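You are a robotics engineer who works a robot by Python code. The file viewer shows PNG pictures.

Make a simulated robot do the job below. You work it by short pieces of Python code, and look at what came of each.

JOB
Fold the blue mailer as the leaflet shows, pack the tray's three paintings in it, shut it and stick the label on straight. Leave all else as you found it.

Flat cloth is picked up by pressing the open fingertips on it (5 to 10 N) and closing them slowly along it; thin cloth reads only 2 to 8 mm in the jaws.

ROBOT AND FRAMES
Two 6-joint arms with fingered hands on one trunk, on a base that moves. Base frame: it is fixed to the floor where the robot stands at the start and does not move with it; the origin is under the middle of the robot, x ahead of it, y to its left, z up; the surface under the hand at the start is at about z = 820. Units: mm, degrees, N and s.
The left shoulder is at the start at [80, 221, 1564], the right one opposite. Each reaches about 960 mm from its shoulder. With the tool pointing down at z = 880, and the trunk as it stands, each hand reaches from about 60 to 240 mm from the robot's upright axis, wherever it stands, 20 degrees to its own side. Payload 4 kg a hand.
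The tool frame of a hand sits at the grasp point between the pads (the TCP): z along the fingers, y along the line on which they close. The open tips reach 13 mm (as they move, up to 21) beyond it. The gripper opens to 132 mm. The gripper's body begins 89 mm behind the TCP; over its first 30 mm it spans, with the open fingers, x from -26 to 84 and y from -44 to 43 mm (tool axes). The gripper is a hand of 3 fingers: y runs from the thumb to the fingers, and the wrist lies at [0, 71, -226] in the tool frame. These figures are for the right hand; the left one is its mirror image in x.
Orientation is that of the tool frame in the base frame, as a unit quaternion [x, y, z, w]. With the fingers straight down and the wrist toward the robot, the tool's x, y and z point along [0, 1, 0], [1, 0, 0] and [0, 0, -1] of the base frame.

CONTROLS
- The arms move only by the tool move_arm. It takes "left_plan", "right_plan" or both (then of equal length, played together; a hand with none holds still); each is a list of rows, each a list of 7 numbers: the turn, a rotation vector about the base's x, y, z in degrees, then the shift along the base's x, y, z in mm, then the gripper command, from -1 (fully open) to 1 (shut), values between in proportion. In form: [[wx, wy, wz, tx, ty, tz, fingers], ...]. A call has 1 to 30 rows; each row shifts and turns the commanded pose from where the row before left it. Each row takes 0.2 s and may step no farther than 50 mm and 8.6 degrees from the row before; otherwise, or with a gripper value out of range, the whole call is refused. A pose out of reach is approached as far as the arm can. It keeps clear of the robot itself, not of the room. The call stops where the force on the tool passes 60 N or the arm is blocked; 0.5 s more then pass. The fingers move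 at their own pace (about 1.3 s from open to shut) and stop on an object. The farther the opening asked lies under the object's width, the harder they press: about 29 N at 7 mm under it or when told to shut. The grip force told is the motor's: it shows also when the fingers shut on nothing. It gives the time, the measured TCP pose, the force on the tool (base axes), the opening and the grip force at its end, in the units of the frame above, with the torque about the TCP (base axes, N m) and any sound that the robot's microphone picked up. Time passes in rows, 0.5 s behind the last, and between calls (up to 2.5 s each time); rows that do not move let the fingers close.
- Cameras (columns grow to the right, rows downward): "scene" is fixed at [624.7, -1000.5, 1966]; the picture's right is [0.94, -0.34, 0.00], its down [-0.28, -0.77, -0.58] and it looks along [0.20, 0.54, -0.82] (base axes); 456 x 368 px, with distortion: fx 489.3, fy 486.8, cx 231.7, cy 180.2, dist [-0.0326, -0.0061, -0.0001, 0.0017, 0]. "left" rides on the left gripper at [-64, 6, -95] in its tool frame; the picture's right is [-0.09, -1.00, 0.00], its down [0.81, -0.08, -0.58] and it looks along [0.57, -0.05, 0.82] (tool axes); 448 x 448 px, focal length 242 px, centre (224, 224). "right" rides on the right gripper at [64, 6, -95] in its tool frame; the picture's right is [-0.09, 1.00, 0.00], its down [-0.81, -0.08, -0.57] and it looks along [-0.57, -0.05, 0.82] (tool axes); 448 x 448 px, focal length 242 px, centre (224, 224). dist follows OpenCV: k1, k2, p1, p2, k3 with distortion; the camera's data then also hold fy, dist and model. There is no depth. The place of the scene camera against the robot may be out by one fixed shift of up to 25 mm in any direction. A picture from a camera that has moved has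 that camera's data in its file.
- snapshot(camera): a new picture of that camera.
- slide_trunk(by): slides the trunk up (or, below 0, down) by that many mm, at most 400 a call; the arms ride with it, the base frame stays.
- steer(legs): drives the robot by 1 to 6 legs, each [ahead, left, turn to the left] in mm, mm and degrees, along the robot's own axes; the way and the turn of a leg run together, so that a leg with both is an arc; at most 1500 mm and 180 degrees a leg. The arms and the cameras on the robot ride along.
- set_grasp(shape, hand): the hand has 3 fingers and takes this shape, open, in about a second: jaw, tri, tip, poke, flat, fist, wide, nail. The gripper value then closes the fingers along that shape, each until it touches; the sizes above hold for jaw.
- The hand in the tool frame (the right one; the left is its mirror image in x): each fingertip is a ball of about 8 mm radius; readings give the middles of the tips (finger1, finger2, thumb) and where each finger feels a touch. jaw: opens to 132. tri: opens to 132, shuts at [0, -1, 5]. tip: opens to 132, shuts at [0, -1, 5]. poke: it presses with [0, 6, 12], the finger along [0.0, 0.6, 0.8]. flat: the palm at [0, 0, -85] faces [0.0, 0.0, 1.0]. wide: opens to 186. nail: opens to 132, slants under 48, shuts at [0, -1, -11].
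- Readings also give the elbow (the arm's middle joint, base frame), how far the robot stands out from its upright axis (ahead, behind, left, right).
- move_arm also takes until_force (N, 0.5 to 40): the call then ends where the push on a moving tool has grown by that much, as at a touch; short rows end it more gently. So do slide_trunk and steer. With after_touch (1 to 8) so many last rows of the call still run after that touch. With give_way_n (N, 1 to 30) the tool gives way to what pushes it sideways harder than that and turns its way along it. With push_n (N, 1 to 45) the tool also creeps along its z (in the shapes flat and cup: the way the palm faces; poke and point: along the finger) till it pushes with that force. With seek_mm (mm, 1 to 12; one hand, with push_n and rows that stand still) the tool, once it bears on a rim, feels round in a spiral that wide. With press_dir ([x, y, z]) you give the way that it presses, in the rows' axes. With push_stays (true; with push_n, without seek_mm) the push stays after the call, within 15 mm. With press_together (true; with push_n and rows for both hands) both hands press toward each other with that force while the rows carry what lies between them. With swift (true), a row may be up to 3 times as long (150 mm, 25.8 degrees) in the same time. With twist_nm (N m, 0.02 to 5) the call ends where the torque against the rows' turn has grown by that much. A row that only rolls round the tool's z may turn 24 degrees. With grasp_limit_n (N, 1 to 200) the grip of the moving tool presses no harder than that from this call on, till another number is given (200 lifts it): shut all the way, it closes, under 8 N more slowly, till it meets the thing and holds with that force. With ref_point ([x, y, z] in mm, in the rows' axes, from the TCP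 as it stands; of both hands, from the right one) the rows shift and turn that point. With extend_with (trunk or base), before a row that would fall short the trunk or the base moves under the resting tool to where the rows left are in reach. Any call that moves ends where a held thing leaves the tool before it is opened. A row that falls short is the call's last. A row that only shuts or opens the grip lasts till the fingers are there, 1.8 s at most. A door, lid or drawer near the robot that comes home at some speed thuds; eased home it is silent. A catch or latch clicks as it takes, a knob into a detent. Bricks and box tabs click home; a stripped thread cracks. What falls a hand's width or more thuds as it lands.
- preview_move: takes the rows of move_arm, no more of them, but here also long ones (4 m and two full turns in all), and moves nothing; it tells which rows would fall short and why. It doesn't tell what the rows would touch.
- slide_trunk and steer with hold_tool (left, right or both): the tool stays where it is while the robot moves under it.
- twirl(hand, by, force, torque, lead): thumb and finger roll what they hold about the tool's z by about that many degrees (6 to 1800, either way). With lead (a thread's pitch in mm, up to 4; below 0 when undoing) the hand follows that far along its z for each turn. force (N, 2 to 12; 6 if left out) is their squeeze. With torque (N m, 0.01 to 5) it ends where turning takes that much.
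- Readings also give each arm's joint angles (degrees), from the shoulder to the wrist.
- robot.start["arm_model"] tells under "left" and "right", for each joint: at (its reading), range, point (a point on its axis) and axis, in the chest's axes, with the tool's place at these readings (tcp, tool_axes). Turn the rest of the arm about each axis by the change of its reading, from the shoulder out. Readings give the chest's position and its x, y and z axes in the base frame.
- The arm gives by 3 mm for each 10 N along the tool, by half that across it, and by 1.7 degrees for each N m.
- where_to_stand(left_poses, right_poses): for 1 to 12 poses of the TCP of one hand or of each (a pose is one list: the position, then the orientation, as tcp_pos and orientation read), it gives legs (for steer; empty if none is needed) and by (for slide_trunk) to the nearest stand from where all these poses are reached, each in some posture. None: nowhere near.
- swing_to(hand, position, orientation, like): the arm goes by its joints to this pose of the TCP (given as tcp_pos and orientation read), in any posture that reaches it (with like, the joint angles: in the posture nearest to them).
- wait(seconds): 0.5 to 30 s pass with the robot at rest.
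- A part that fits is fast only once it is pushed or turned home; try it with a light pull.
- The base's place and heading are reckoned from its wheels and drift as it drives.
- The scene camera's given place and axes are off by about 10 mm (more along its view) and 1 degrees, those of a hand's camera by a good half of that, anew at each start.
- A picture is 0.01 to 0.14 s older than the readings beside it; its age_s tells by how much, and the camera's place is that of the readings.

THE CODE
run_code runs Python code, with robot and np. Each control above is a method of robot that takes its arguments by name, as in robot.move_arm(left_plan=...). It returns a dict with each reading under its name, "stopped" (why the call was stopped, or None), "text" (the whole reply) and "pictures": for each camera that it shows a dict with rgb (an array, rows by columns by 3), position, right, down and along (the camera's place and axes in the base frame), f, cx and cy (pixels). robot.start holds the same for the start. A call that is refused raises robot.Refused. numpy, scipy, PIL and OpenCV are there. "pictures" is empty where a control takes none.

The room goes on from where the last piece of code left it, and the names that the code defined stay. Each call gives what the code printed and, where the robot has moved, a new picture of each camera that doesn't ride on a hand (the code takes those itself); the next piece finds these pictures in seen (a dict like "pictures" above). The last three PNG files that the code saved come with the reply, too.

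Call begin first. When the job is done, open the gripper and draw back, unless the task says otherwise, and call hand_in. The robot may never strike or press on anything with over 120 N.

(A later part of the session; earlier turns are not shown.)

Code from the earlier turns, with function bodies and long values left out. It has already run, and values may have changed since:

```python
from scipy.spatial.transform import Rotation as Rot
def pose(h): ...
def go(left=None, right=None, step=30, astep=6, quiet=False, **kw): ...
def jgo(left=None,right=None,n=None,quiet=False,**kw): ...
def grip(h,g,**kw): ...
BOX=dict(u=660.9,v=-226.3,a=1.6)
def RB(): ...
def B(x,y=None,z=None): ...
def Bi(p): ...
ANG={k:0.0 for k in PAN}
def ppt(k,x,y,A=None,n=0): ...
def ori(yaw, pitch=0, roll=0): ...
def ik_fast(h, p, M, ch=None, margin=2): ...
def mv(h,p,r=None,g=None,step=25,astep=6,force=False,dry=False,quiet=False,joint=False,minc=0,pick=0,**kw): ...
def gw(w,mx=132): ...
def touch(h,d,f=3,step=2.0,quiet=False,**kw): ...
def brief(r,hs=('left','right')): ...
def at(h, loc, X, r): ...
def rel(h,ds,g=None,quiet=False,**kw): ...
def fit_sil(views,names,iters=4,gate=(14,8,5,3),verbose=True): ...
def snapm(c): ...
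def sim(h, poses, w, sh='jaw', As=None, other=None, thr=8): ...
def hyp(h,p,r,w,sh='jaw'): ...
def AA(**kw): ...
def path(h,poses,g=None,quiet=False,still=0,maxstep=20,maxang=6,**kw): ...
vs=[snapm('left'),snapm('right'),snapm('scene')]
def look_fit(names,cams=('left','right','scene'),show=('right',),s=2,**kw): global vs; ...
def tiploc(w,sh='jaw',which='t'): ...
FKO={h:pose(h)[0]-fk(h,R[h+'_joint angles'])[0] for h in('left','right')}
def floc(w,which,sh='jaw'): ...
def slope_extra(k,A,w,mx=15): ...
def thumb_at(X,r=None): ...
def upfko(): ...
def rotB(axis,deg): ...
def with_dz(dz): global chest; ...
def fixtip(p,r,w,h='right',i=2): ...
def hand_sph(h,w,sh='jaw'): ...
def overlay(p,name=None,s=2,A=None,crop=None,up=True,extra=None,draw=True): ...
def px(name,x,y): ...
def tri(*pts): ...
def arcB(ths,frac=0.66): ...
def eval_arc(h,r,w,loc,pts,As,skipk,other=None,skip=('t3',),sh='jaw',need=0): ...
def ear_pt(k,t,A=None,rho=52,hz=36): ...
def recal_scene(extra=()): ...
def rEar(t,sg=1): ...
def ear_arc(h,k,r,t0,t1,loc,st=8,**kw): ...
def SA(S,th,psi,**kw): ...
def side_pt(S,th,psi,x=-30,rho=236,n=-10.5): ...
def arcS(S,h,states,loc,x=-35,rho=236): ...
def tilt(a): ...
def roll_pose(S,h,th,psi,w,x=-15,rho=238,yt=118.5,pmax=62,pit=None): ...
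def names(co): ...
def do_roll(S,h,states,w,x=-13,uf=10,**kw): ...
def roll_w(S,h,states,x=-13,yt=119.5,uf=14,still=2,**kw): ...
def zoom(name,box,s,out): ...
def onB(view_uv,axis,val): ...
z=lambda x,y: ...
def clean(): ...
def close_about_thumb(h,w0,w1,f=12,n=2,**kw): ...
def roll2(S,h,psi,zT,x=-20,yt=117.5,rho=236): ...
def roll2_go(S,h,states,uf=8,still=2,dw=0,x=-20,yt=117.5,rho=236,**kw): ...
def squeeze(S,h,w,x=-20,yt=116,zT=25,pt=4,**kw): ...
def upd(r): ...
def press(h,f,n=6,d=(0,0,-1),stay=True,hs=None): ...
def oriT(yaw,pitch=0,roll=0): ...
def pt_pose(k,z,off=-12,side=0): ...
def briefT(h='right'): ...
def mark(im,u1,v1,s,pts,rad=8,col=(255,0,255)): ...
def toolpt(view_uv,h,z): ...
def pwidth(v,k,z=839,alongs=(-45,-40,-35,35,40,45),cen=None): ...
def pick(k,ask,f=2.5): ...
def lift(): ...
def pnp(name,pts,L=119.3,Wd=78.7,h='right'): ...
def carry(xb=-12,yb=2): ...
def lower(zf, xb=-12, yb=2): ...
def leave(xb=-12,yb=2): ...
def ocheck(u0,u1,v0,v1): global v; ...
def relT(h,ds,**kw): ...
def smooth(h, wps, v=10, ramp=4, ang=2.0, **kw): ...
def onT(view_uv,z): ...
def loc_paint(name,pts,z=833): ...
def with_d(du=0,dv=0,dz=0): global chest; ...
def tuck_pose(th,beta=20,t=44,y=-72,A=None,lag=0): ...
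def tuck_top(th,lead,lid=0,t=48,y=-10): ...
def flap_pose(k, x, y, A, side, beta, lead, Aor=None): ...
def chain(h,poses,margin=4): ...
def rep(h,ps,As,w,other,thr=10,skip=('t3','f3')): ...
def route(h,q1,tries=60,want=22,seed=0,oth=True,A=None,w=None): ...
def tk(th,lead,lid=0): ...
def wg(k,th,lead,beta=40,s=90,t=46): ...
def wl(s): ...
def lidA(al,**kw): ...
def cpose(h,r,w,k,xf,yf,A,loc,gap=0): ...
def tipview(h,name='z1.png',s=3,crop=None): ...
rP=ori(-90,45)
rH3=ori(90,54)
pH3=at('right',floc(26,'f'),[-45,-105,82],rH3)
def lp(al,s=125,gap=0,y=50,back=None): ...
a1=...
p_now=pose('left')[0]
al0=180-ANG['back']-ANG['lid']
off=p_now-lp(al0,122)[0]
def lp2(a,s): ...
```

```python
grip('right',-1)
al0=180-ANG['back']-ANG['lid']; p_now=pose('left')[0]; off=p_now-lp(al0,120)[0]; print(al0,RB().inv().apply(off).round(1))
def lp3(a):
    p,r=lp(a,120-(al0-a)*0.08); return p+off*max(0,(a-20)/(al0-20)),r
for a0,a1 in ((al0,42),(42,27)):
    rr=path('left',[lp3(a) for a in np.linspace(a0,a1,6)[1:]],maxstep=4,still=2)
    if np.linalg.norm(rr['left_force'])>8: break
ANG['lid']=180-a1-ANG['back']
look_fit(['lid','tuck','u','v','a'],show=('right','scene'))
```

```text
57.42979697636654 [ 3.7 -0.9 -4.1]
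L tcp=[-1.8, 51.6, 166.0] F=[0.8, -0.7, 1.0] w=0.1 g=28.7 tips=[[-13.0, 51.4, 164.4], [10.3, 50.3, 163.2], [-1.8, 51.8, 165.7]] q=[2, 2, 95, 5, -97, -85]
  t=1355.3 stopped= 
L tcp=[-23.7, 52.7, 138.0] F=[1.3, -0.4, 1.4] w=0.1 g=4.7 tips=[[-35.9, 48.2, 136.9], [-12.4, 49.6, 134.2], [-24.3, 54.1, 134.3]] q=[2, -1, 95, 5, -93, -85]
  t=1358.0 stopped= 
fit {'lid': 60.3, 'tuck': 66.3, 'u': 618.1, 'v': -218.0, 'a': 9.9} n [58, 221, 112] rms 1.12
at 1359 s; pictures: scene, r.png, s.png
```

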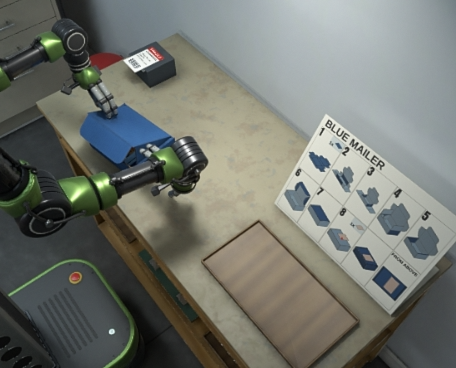

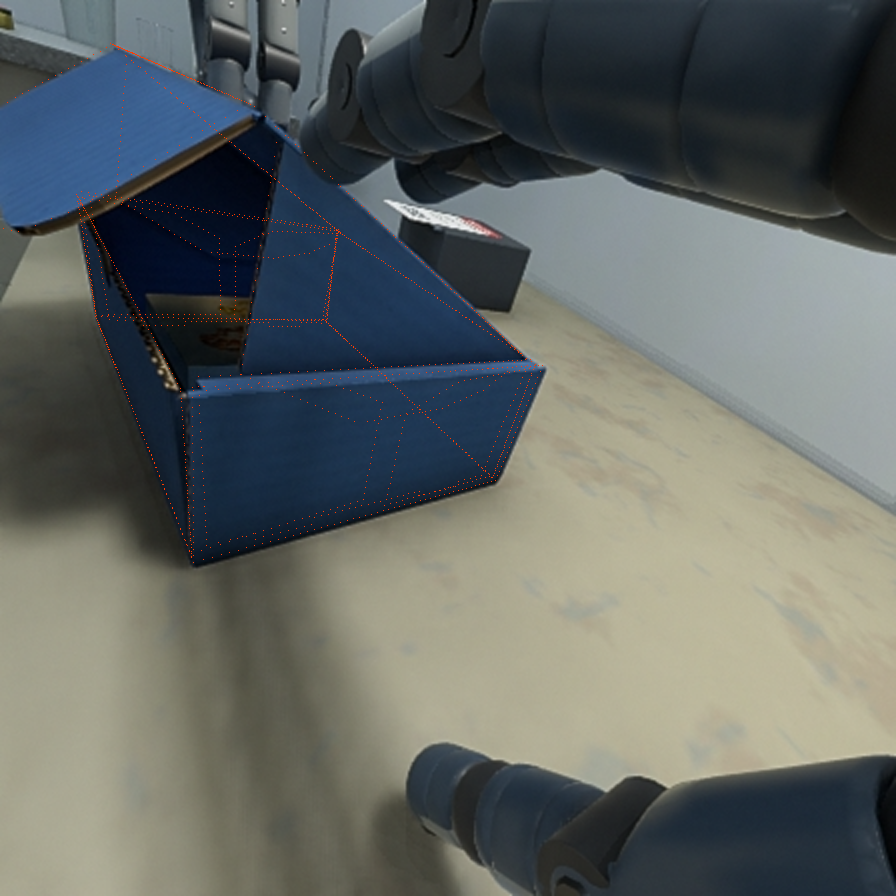

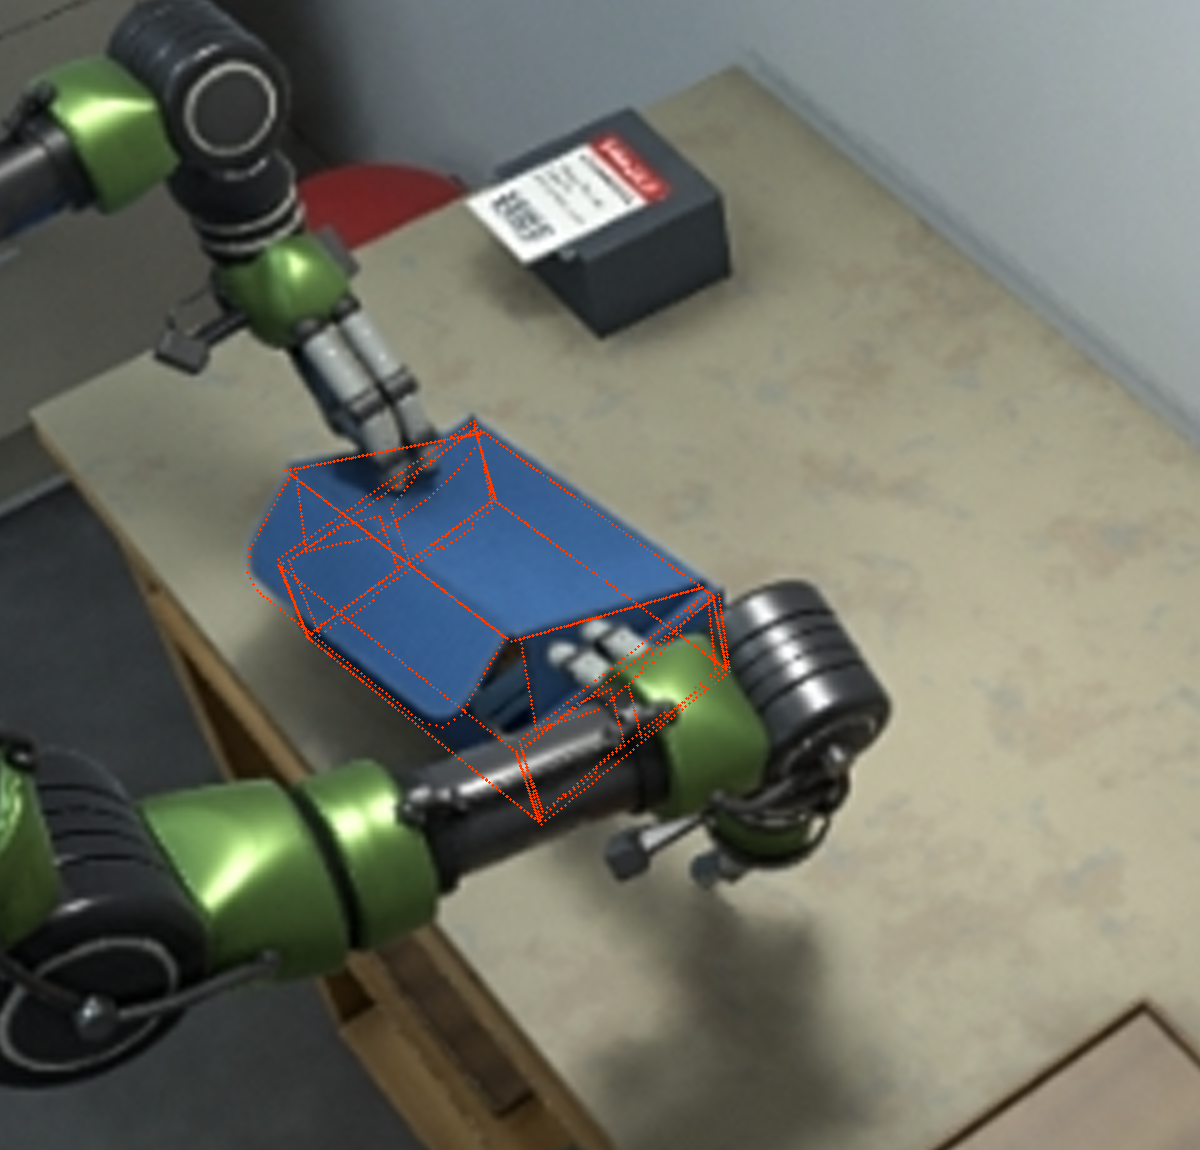

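```python
al0=180-ANG['back']-ANG['lid']; H_=ppt('lid',148,0); c0=Bi(pose('left')[0]); d0=c0-H_; print(al0,d0.round(1))
def arc_pt(a):
    return B(H_+Rot.from_rotvec([0,-np.radians(al0-a),0]).apply(d0))
r_=pose('left')[1]
print([Bi(arc_pt(a)).round() for a in (al0,20,13)])
rr=path('left',[(arc_pt(a),r_) for a in np.linspace(al0,14,6)[1:]],maxstep=3,still=2)
ANG['lid']=180-13-ANG['back']
look_fit(['lid','tuck','u','v','a'],show=('right','left'))
```

```text
27.7741943241928 [-84.7  51.8  65. ]
[array([-10.,  52., 138.]), array([-18.,  52., 126.]), array([-24.,  52., 114.])]
L tcp=[-23.9, 53.9, 115.4] F=[1.1, -0.4, 1.1] w=0.1 g=5.1 tips=[[-36.4, 50.1, 114.3], [-12.8, 50.2, 111.6], [-24.4, 55.4, 111.7]] q=[2, -3, 93, 5, -90, -85]
  t=1363.6 stopped= 
fit {'lid': 71.9, 'tuck': 67.6, 'u': 618.2, 'v': -218.9, 'a': 9.0} n [71, 215, 90] rms 1.05
at 1365 s; pictures: scene, l.png, r.png
```

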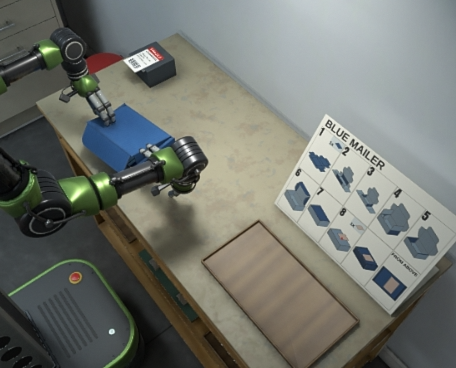

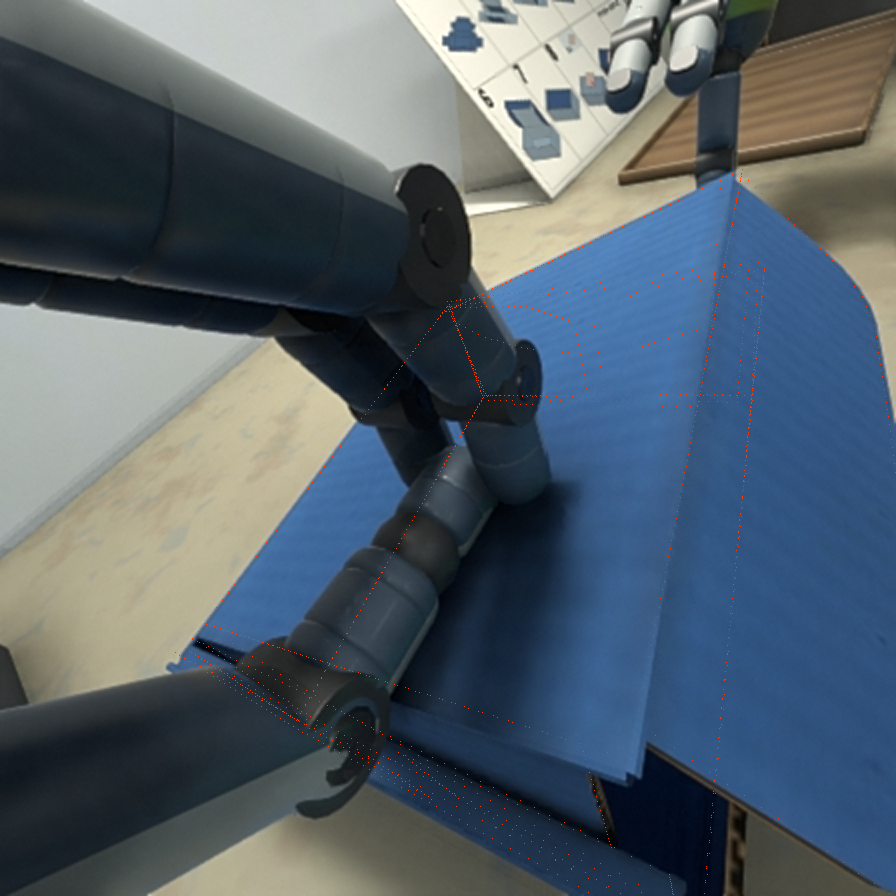

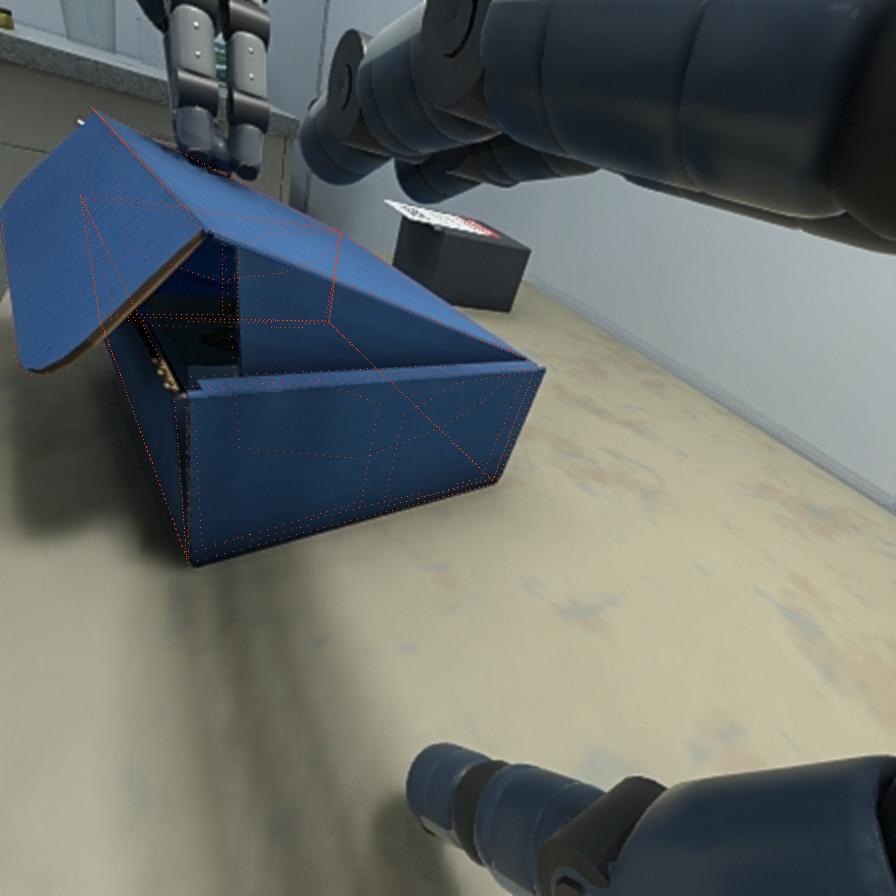

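```python
rel('left',[[-0.5,0,-2]]*4+[[0,0,0]]*3)
rel('left',[[1,0,4]]*4+[[2.5,0,4]]*8+[[3,2,6]]*6)
ANG['lid']=180-40-ANG['back']
vs=[snapm(c) for c in ('left','right','scene')]
fit_sil(vs,['lid'],gate=(30,14,8,5)); fit_sil(vs,['lid','tuck','back','u','v','a'])
overlay(vs[1],'r.png',2); overlay(vs[2],'s.png',5,crop=(30,20,270,250))
print(180-ANG['back']-ANG['lid'])
```

```text
L tcp=[-25.4, 54.0, 108.9] F=[-0.1, 0.0, 1.4] w=0.1 g=5.0 tips=[[-37.6, 49.3, 106.5], [-14.4, 49.4, 106.0], [-25.2, 54.5, 106.2]] q=[2, -3, 92, 5, -88, -86]
  t=1368.5 stopped= 
L tcp=[15.7, 65.9, 191.0] F=[0.0, -0.1, 0.5] w=0.1 g=28.4 tips=[[4.6, 63.0, 188.5], [27.9, 63.2, 189.1], [16.0, 65.9, 190.2]] q=[4, 3, 99, 5, -102, -87]
  t=1372.7 stopped= 
fit {'lid': 61.2} n [83, 237, 145] rms 1.34
fit {'lid': 63.2, 'tuck': 64.8, 'back': 90.1, 'u': 617.5, 'v': -217.8, 'a': 9.8} n [77, 231, 139] rms 0.84
26.659654790739843
at 1374 s; pictures: scene, r.png, s.png
```

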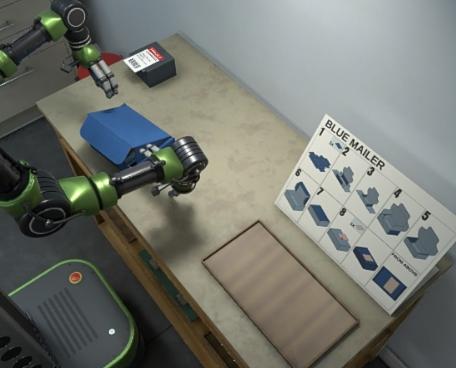

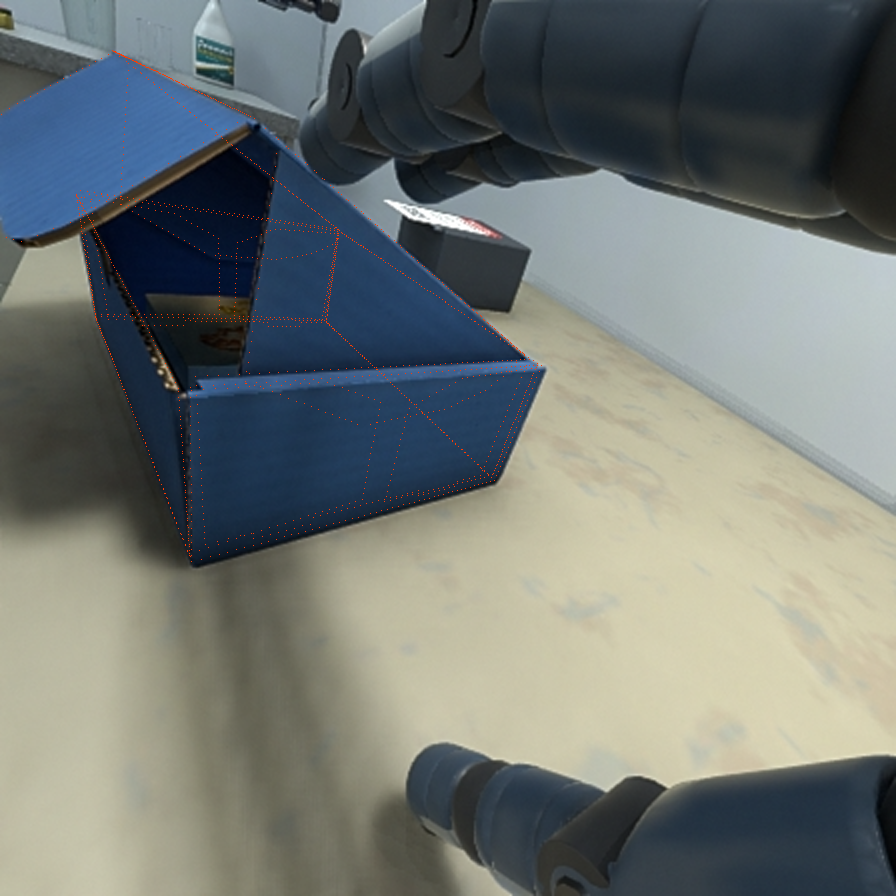

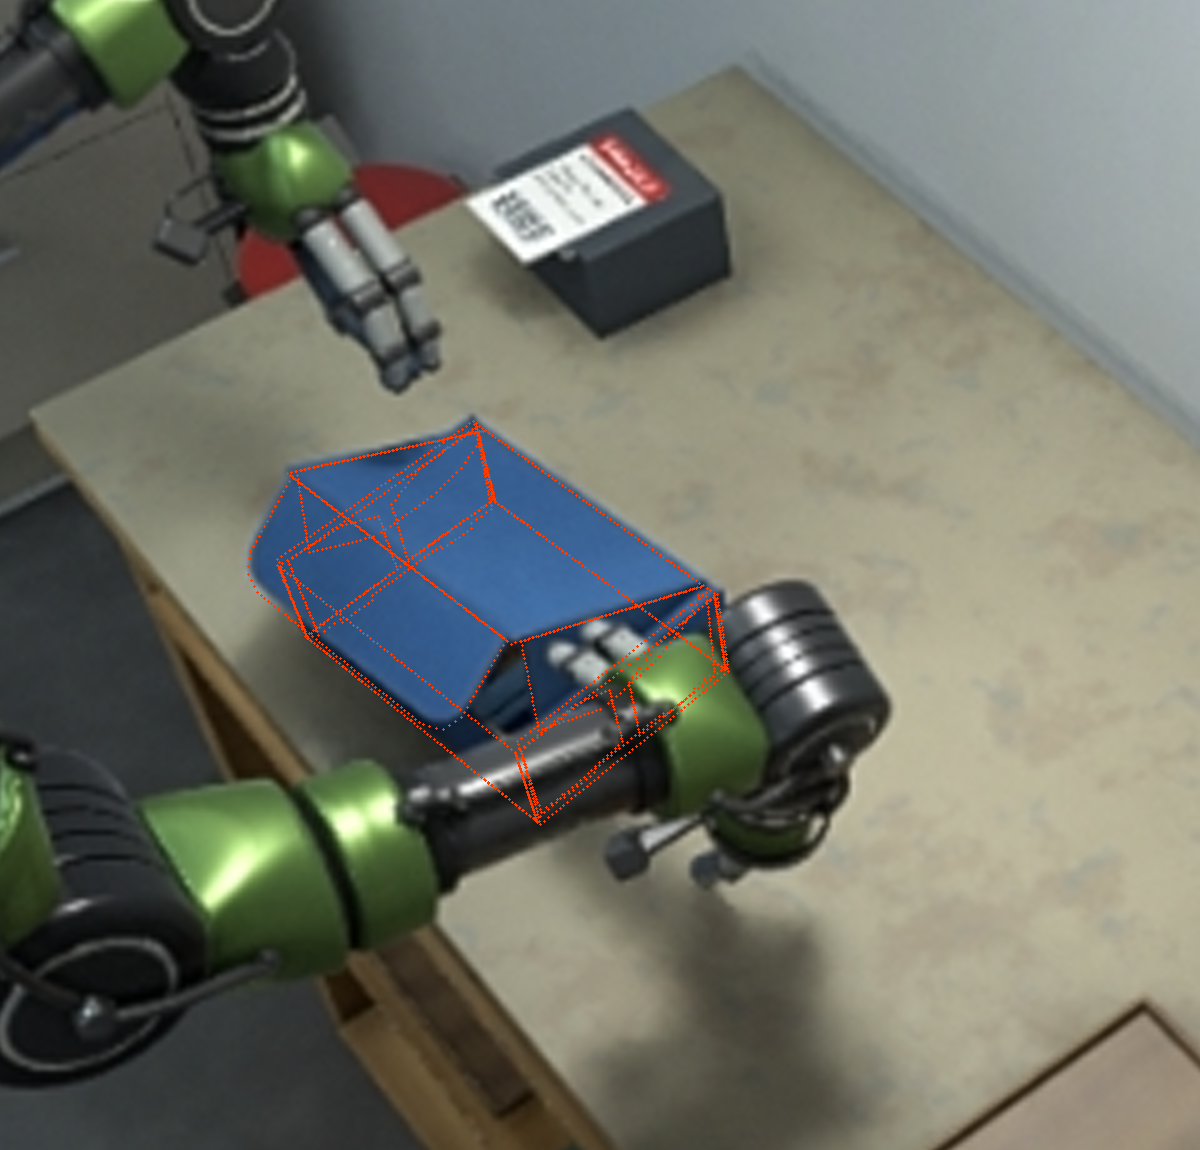

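```python
ANG['tuck']=66
for yw,pt in ((-90,35),(-105,40),(-115,45),(-125,45)):
    rb=ori(yw,pt); pb,_,l=cpose('left',rb,0,'back',77+50,0,AA(),[0,0,4.5])
    S,L=hand_sph('left',0); C=Bi(pb+rb.apply(S[:,:3])); i=np.argmin(C[:,0]-S[:,3]+np.where(C[:,2]<80,0,99)); print(yw,pt,l,C[i].round())
    sim('left',[(pb,rb)],0,thr=15)
rb=ori(-112,42); pb,_,l=cpose('left',rb,0,'back',77+50,0,AA(),[0,0,4.5]); oth=hyp('left',pb,rb,0)
def thp(al,th,t,r,gap=0,y=0,back=None):
    A=lidA(al,tuck=th) if back is None else lidA(al,tuck=th,back=back)
    return at('right',tiploc(132),ppt('tuck',300+t,y,A,-9.2-gap),r),r,A
for pt in (35,45,55):
    rT=ori(0,pt); T_=[thp(*a,rT) for a in ((27,66,55),(27,85,52),(27,103,50),(20,100,50))]
    sim('right',[x[:2] for x in T_],132,As=[x[2] for x in T_],other=oth,thr=12)
```

```text
-90 35 f2 [ 87. -11.  74.]
0 [99.  3. 56.] [ -7  21  53  -5 -76 -72] {'back': (0.3, 'f2'), 'lid': (0.3, 'f2')}
-105 40 f3 [86. -6. 75.]
0 [101.   3.  56.] [ -4  27  43   0 -70 -91] {'back': (-0.5, 'f2'), 'lid': (-0.5, 'f2')}
-115 45 f3 [86. -2. 76.]
0 [101.   3.  55.] [  -2   36   26    5  -63 -105] {'back': (-0.4, 'f2'), 'lid': (-0.4, 'f2')}
-125 45 f3 [86.  1. 76.]
0 UNREACHABLE
0 [-48.   0. 161.] [ -43    2   97    3 -103   34] {'tuck': (-0.1, 't3')}
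1 [-35.   0. 149.] [ -42    4   93    3 -101   32] {'tuck': (-0.1, 't3')}
2 [-20.   0. 142.] [ -41    6   90    3 -100   31] {'tuck': (-0.1, 't3')}
3 [-25.   0. 124.] [-42   5  87   3 -97  31] {'front': (-2.4, 't3'), 'tuck': (-0.1, 't3')}
0 [-57.   0. 170.] [-47  -4 102  -3 -95  37] {'tuck': (-0.1, 't3')}
1 [-44.   0. 159.] [-46  -2  99  -3 -93  36] {'tuck': (-0.1, 't3')}
2 [-29.   0. 152.] [-45   0  96  -3 -91  34] {'tuck': (-0.1, 't3')}
3 [-34.   0. 133.] [-45  -1  93  -3 -88  35] {'front': (-2.4, 't3'), 'tuck': (-0.1, 't3')}
0 [-67.   0. 178.] [-52  -9 105 -10 -85  42] {'tuck': (-0.1, 't3')}
1 [-54.   0. 167.] [-51  -8 102 -10 -83  41] {'tuck': (-0.1, 't3')}
2 [-40.   0. 159.] [-49  -6  99  -9 -82  39] {'tuck': (-0.1, 't3')}
3 [-44.   0. 141.] [-50  -6  96 -10 -79  40] {'front': (-2.4, 't3'), 'tuck': (-0.1, 't3')}
at 1374 s; pictures: none, as the robot has not moved
```

```python
rb=ori(-102,40)
pb,_,l=cpose('left',rb,0,'back',77+32,7,AA(),[0,0,4.5])
S,L=hand_sph('left',0); C=Bi(pb+rb.apply(S[:,:3])); i=np.argmin(C[:,0]-S[:,3]+np.where(C[:,2]<75,0,99)); print(l,C[i].round())
sim('left',[(pb,rb)],0,thr=25)
dxb=RB().apply([1,0,0])
mv('left',pb+dxb*20+[0,0,125],rb,minc=10)
mv('left',pb+dxb*14,rb,minc=5,step=15)
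rT=ori(0,45); p,_,_=thp(27,66,55,rT,gap=35)
q1=ik_fast('right',p-FKO['right'],rT.as_matrix())[0]
b=route('right',q1,want=28); print(b)
```

```text
f2 [87.  0. 57.]
0 [101.  10.  38.] [ -3  28  38   0 -66 -88] {'back': (0.2, 'f2'), 'lid': (1.0, 'f2'), 'wingL': (14.2, 'cam'), 'table': (23.7, 't3')}
L tcp=[121.6, 9.2, 161.5] F=[0.1, 0.5, -0.1] w=0.1 g=28.8 tips=[[109.4, 8.8, 158.5], [133.4, 4.8, 159.5], [122.0, 9.2, 160.7]] q=[-3, 23, 69, 0, -91, -89]
  t=1377.4 stopped= 
L tcp=[118.4, 9.8, 39.7] F=[-0.2, -0.1, 0.1] w=0.1 g=28.8 tips=[[106.2, 9.3, 36.6], [130.2, 5.4, 37.7], [118.7, 9.8, 38.9]] q=[-3, 31, 34, 0, -64, -89]
  t=1380.2 stopped= 
(15.6, [array([  -4.51452855,   -0.63925082,    0.        ,  109.21609731,
         19.20237044, -111.        ,  -16.21337272])], {'lid': (15.9, 't3'), 'tuck': (15.6, 't3'), 'wingR': (21.8, 't3'), 'table': (34.6, 't3')})
at 1380 s; pictures: scene
```

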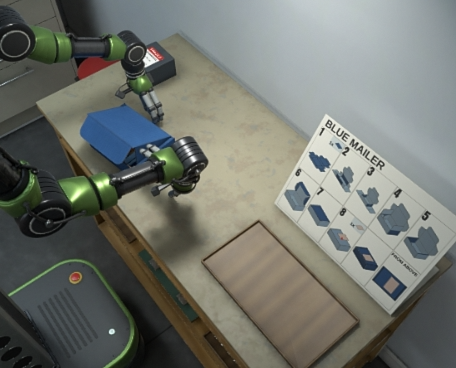

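```python
rel('left',[[-4,0,0]]*2,quiet=True)
for i in range(6):
    clean(); rr=rel('left',[[-1.2,0,0]]*2+[[0,0,0]])
    if 'left_touch' in rr and any(t is not None for t in rr['left_touch']): break
look_fit(['u','v','a','back','lid','tuck'],show=('left','right'))
```

```text
L tcp=[106.7, 9.1, 39.1] F=[-0.3, 0.1, 1.1] w=0.1 g=29.3 tips=[[94.4, 8.6, 36.1], [118.4, 4.8, 37.0], [107.0, 9.1, 38.3]] q=[-3, 28, 39, 0, -66, -88]
  t=1384.7 stopped= 
L tcp=[104.9, 10.1, 40.4] F=[-0.3, -0.7, 0.0] w=0.1 g=29.1 tips=[[92.7, 9.6, 37.3], [116.7, 5.8, 38.4], [105.3, 10.1, 39.6]] q=[-3, 27, 40, 0, -67, -88]
  t=1385.6 stopped= 
L tcp=[102.5, 9.3, 39.8] F=[-0.4, -0.8, -0.7] w=0.1 g=29.0 tips=[[90.3, 8.8, 36.7], [114.3, 4.9, 37.8], [102.8, 9.3, 39.0]] q=[-3, 26, 41, 0, -68, -88]
  t=1386.6 stopped= 
L tcp=[99.1, 8.2, 38.8] F=[0.7, -0.0, -1.0] w=0.1 g=28.7 tips=[[86.8, 7.7, 35.7], [110.8, 3.9, 36.8], [99.4, 8.2, 38.0]] q=[-3, 26, 42, 0, -68, -88]
  t=1387.5 stopped= 
L tcp=[97.8, 9.0, 39.5] F=[0.6, 0.5, -1.5] w=0.1 g=29.6 tips=[[85.6, 8.6, 36.5], [109.6, 4.7, 37.4], [98.1, 9.1, 38.7]] q=[-3, 25, 43, 0, -68, -88] touch=[[76.8, 4.2, 59.1], None, None]
  t=1388.4 stopped= 
fit {'u': 616.1, 'v': -219.9, 'a': 9.8, 'back': 91.0, 'lid': 62.3, 'tuck': 65.4} n [34, 217, 94] rms 0.59
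at 1390 s; pictures: scene, l.png, r.png
```

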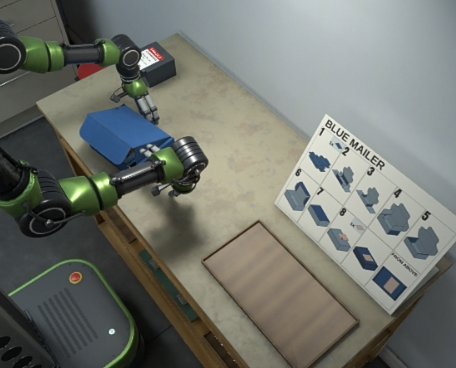

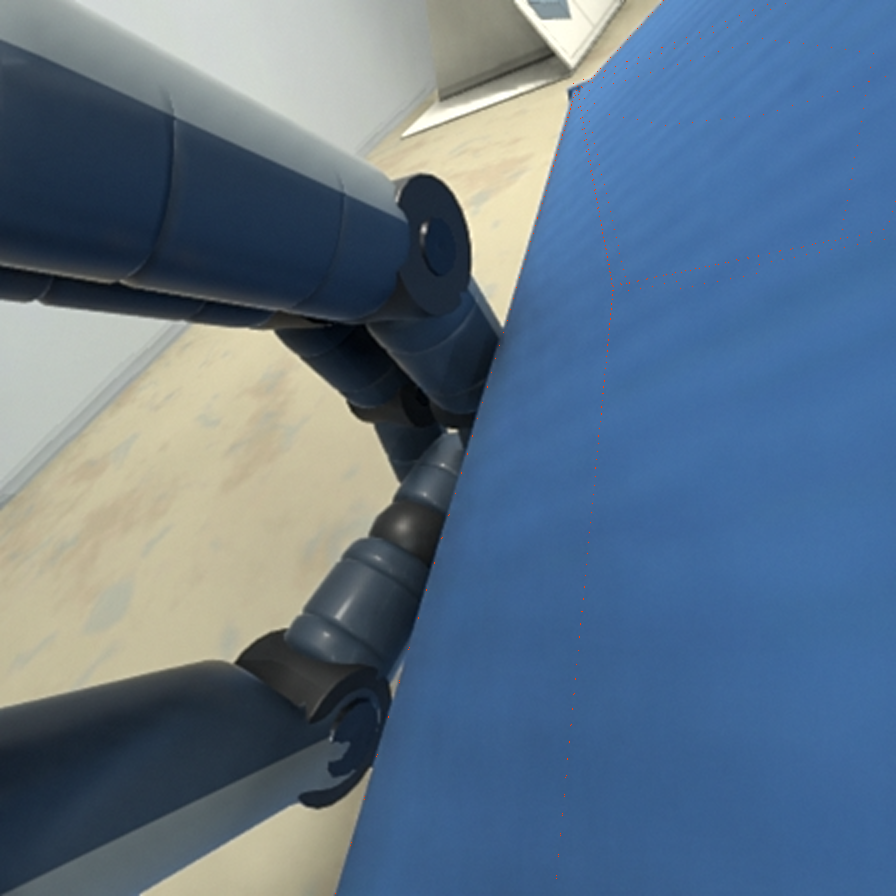

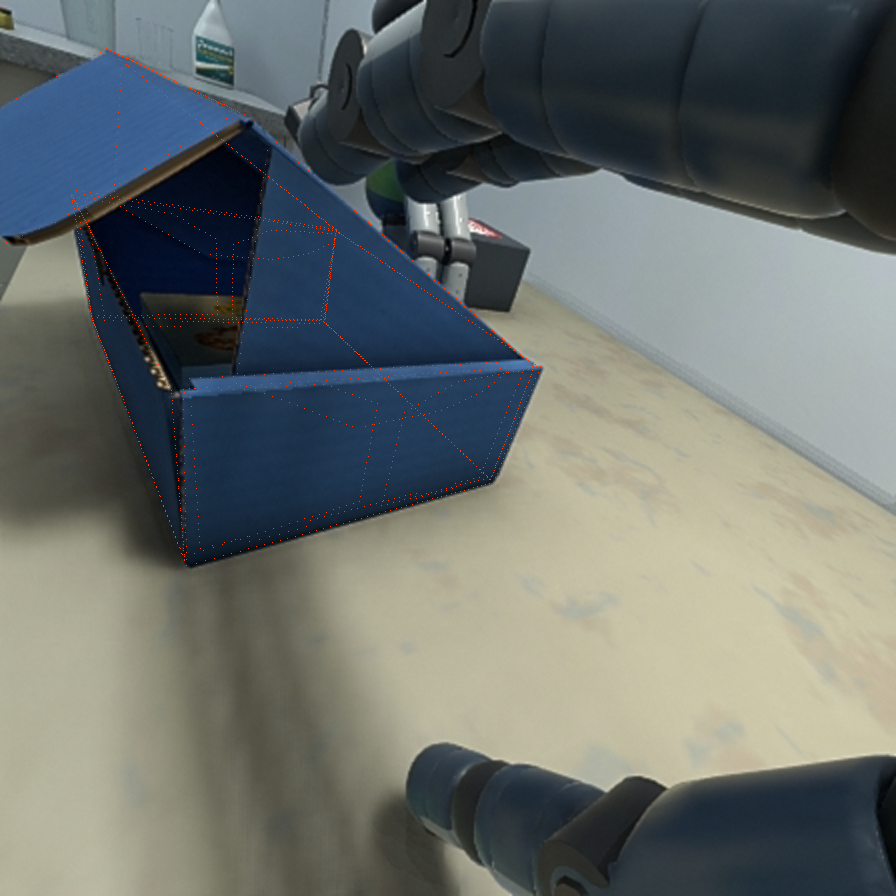

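```python
BOX['v']=-219; rT=ori(0,45); p,_,_=thp(26.7,65.5,55,rT,gap=25,y=2)
mv('right',B(-75,-215,150),ori(80,50),minc=15)
q1=ik_fast('right',p-FKO['right'],rT.as_matrix())[0]
b=route('right',q1,want=24); print(b)
if b[0]>17:
    for v in b[1]+[q1]: jgo(right=v,quiet=True)
    go(right=(p,rT))
    look_fit(None,show=('right','scene'))
```

```text
R tcp=[-74.3, -216.6, 149.8] F=[0.4, 0.8, 0.4] w=131.4 g=0.0 tips=[[-76.9, -164.0, 203.6], [-53.8, -168.9, 203.3], [-81.6, -260.9, 89.7]] q=[9, -2, 95, 10, -95, -99]
  t=1392.9 stopped= 
(27.5, [array([ -39.08304855,  -23.18673691,    0.        ,  113.32939811,
          1.48838179, -109.51510578,  -19.46167428])], {'lid': (34.2, 'f3'), 'tuck': (27.5, 't3'), 'wingR': (43.4, 'f3')})
R tcp=[-72.7, 2.2, 190.1] F=[0.4, -0.3, 0.5] w=131.4 g=0.1 tips=[[-16.5, 13.7, 239.1], [-17.3, -9.9, 238.7], [-122.8, 1.9, 134.3]] q=[-50, -6, 108, -3, -98, 39]
  t=1400.8 stopped=
at 1402 s; pictures: scene, r.png, s.png
```

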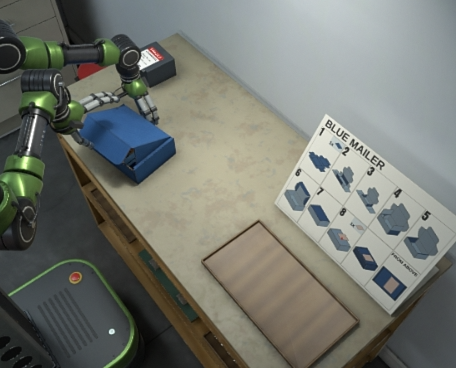

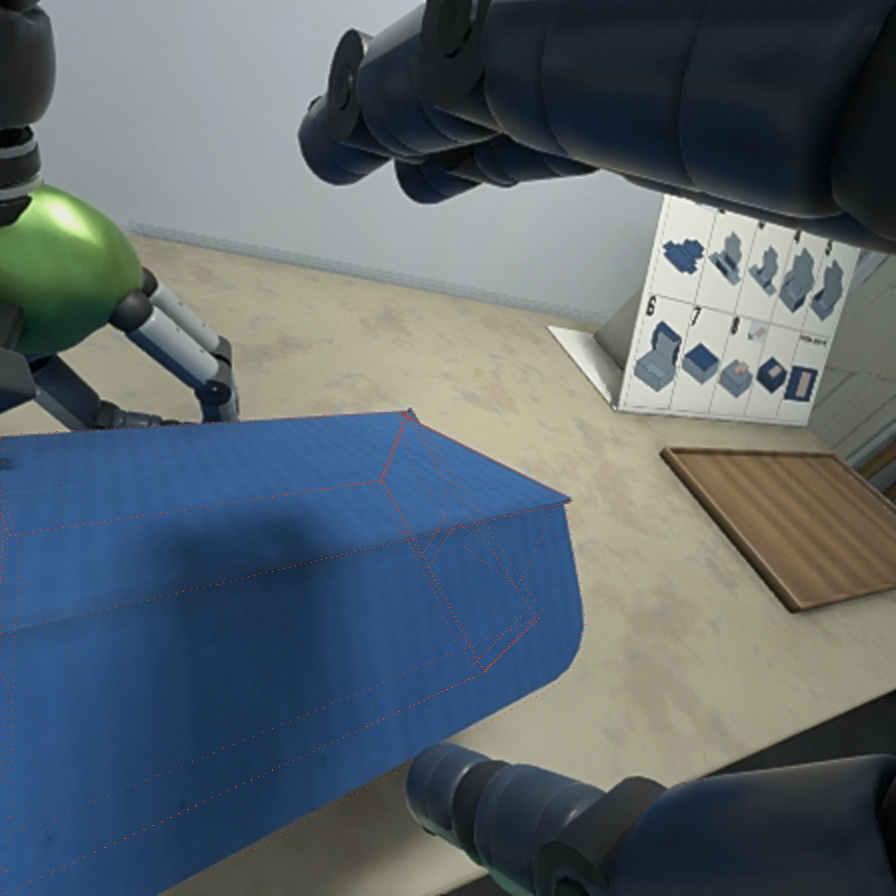

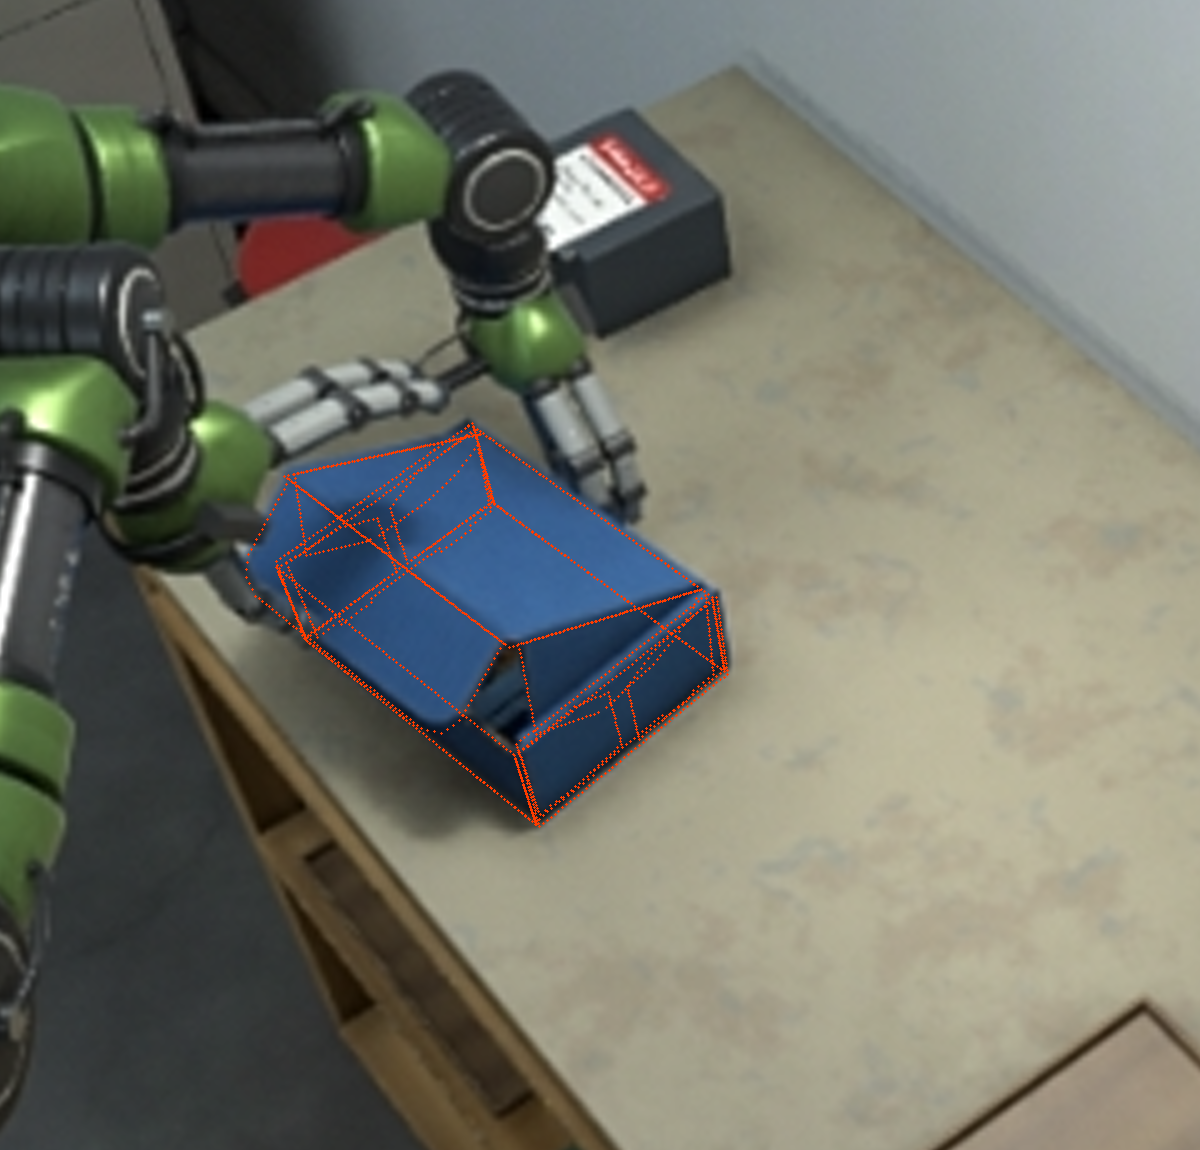

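```python
def tp_(al,th,t,gap=0,back=90): return thp(al,th,t,rT,gap,2,back)[:2]
path('right',[tp_(26.7,65.5,54,gap=3)],maxstep=5,still=1)
rr=path('right',[tp_(27+0.5*s,66+12*s,54-1.5*s) for s in np.linspace(0,1,5)],maxstep=2.5,still=1)
rr=path('right',[tp_(27.5,78+13*s,52.5-1.8*s) for s in np.linspace(0,1,5)[1:]],maxstep=2.5,still=2)
brief(rr,['left'])
ANG['tuck']=90; ANG['back']=90; ANG['lid']=63.5
look_fit(['lid','tuck'],show=('right','scene')); print(180-ANG['back']-ANG['lid'])
```

```text
R tcp=[-58.6, 1.8, 171.4] F=[-0.0, 0.1, 0.5] w=131.4 g=0.1 tips=[[-2.5, 13.4, 220.4], [-3.4, -10.1, 220.2], [-108.6, 1.2, 115.5]] q=[-48, -4, 103, -4, -95, 38]
  t=1405.3 stopped= 
R tcp=[-48.7, 4.1, 164.6] F=[-0.9, 0.4, -0.1] w=131.8 g=0.0 tips=[[7.9, 15.5, 213.1], [7.0, -8.1, 212.7], [-100.1, 4.4, 108.9]] q=[-47, -3, 101, -3, -94, 37] touch=[None, None, [-93.7, 4.9, 103.4]]
  t=1408.0 stopped= 
R tcp=[-39.2, 2.0, 157.3] F=[-2.6, 0.1, 0.8] w=131.9 g=0.1 tips=[[17.1, 13.7, 206.1], [16.3, -9.9, 205.8], [-90.2, 2.0, 101.3]] q=[-46, -2, 98, -3, -92, 36] touch=[None, None, [-84.0, 2.4, 97.2]]
  t=1410.3 stopped= 
L tcp=[98.4, 11.0, 38.8] F=[1.5, 0.1, -0.3] w=0.1 g=29.1 tips=[[86.1, 10.5, 35.8], [110.2, 6.6, 36.7], [98.7, 11.0, 38.0]] q=[-3, 25, 43, 0, -68, -88] touch=[[78.0, 6.4, 61.1], None, None]
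  t=1410.3 stopped= 
fit {'lid': 64.2, 'tuck': 88.6} n [32, 83, 145] rms 0.96
25.750174673653618
at 1411 s; pictures: scene, r.png, s.png
```

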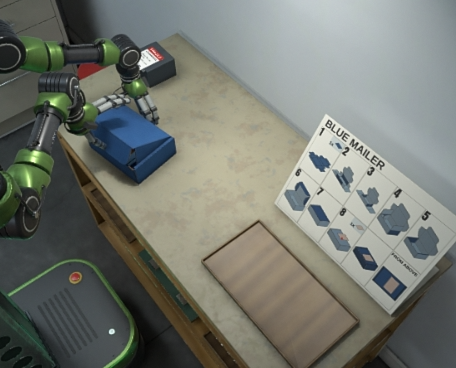

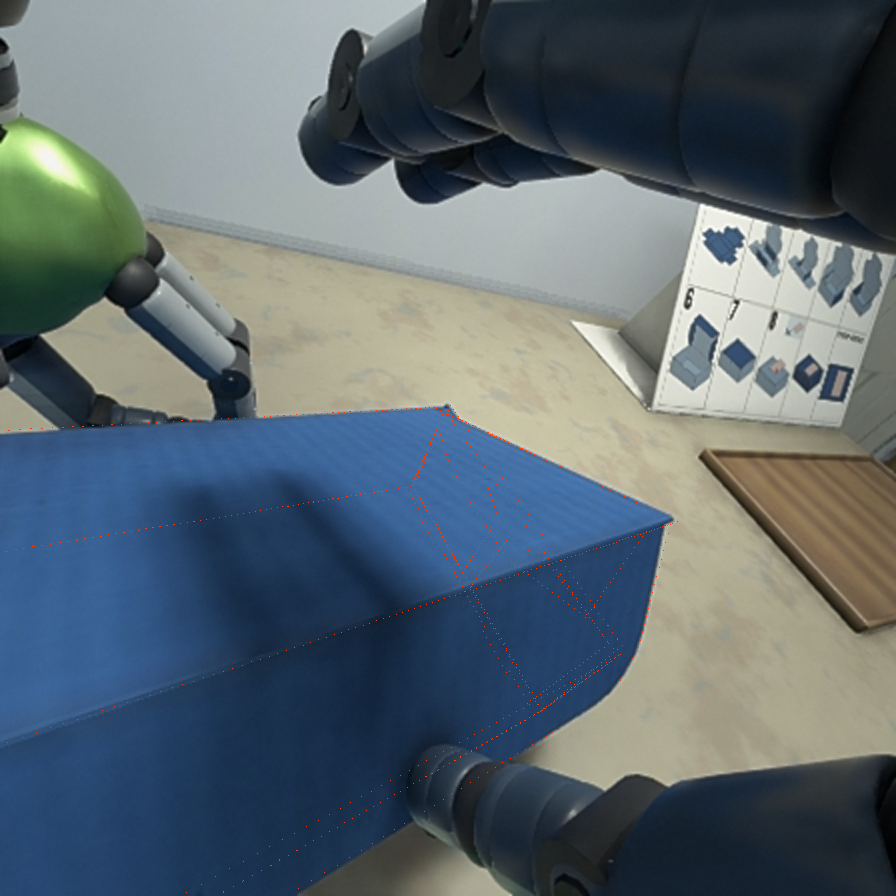

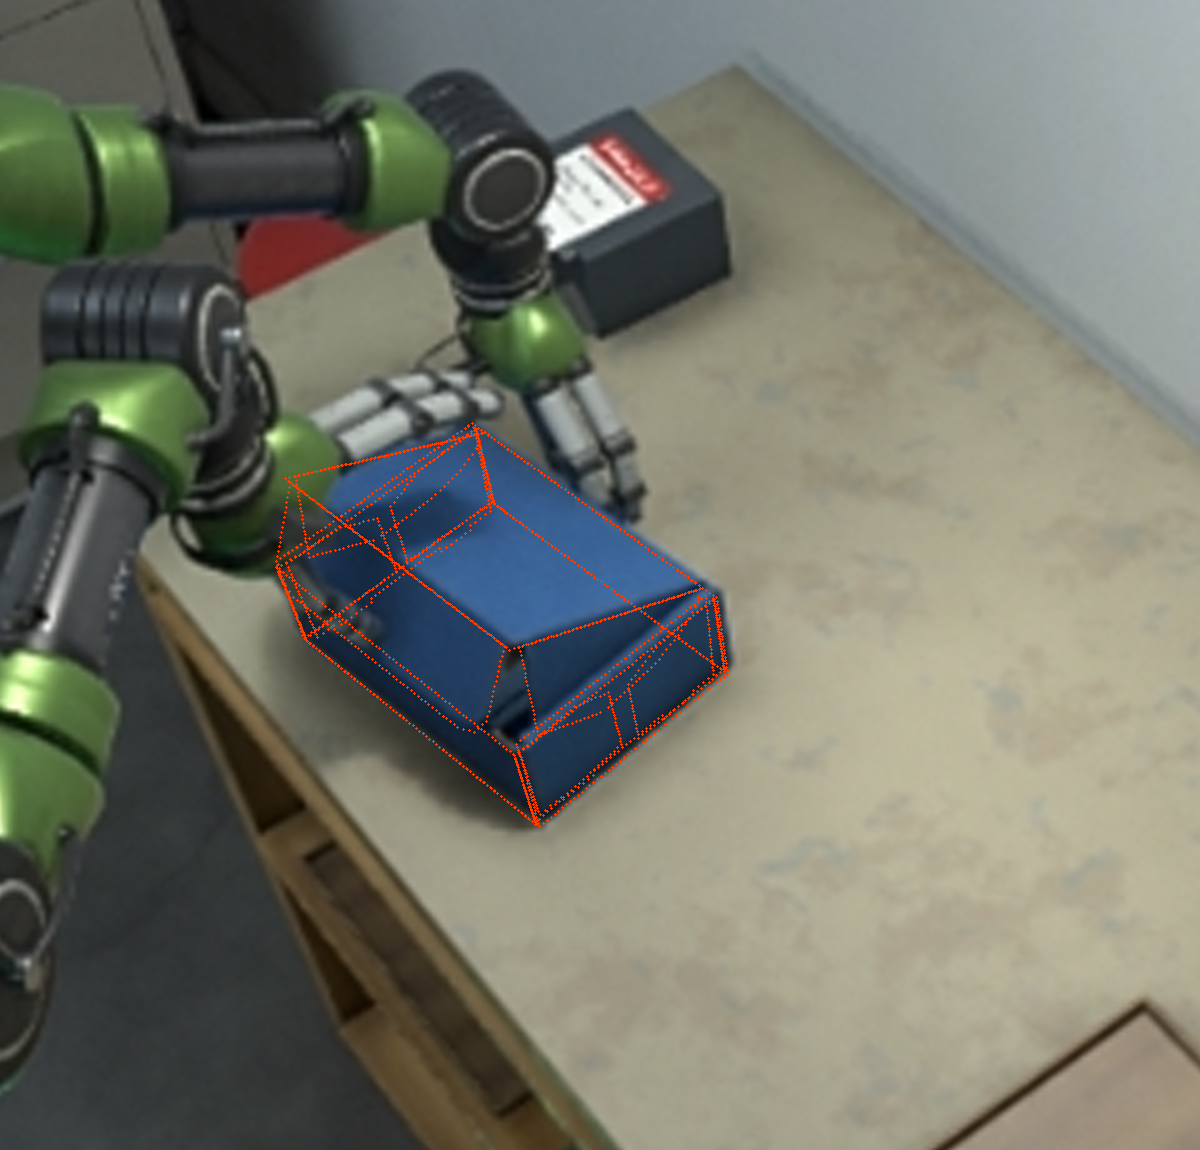

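```python
rr=rel('right',[[1.9,0,-0.8]]*3+[[1.9,0,-0.4]]*3+[[0,0,0]]*2); brief(rr,['left'])
ANG['tuck']=100
look_fit(['lid','tuck','u','a'],show=('right','scene')); print(180-ANG['back']-ANG['lid'])
```

```text
R tcp=[-26.5, 0.2, 154.6] F=[-3.2, 0.6, 0.8] w=131.4 g=0.0 tips=[[29.8, 11.5, 203.3], [28.9, -12.1, 203.0], [-76.8, -0.2, 97.9]] q=[-45, 0, 96, -3, -92, 35] touch=[None, None, [-70.0, 0.3, 96.6]]
  t=1415.1 stopped= 
L tcp=[98.7, 11.1, 38.9] F=[2.4, -0.8, 0.0] w=0.1 g=29.1 tips=[[86.5, 10.7, 35.9], [110.5, 6.7, 36.8], [99.0, 11.1, 38.1]] q=[-3, 26, 43, 0, -68, -88] touch=[[79.0, 6.4, 59.9], None, None]
  t=1415.1 stopped= 
fit {'lid': 63.9, 'tuck': 106.7, 'u': 616.1, 'a': 10.7} n [15, 75, 171] rms 1.01
26.067178851726815
at 1416 s; pictures: scene, r.png, s.png
```

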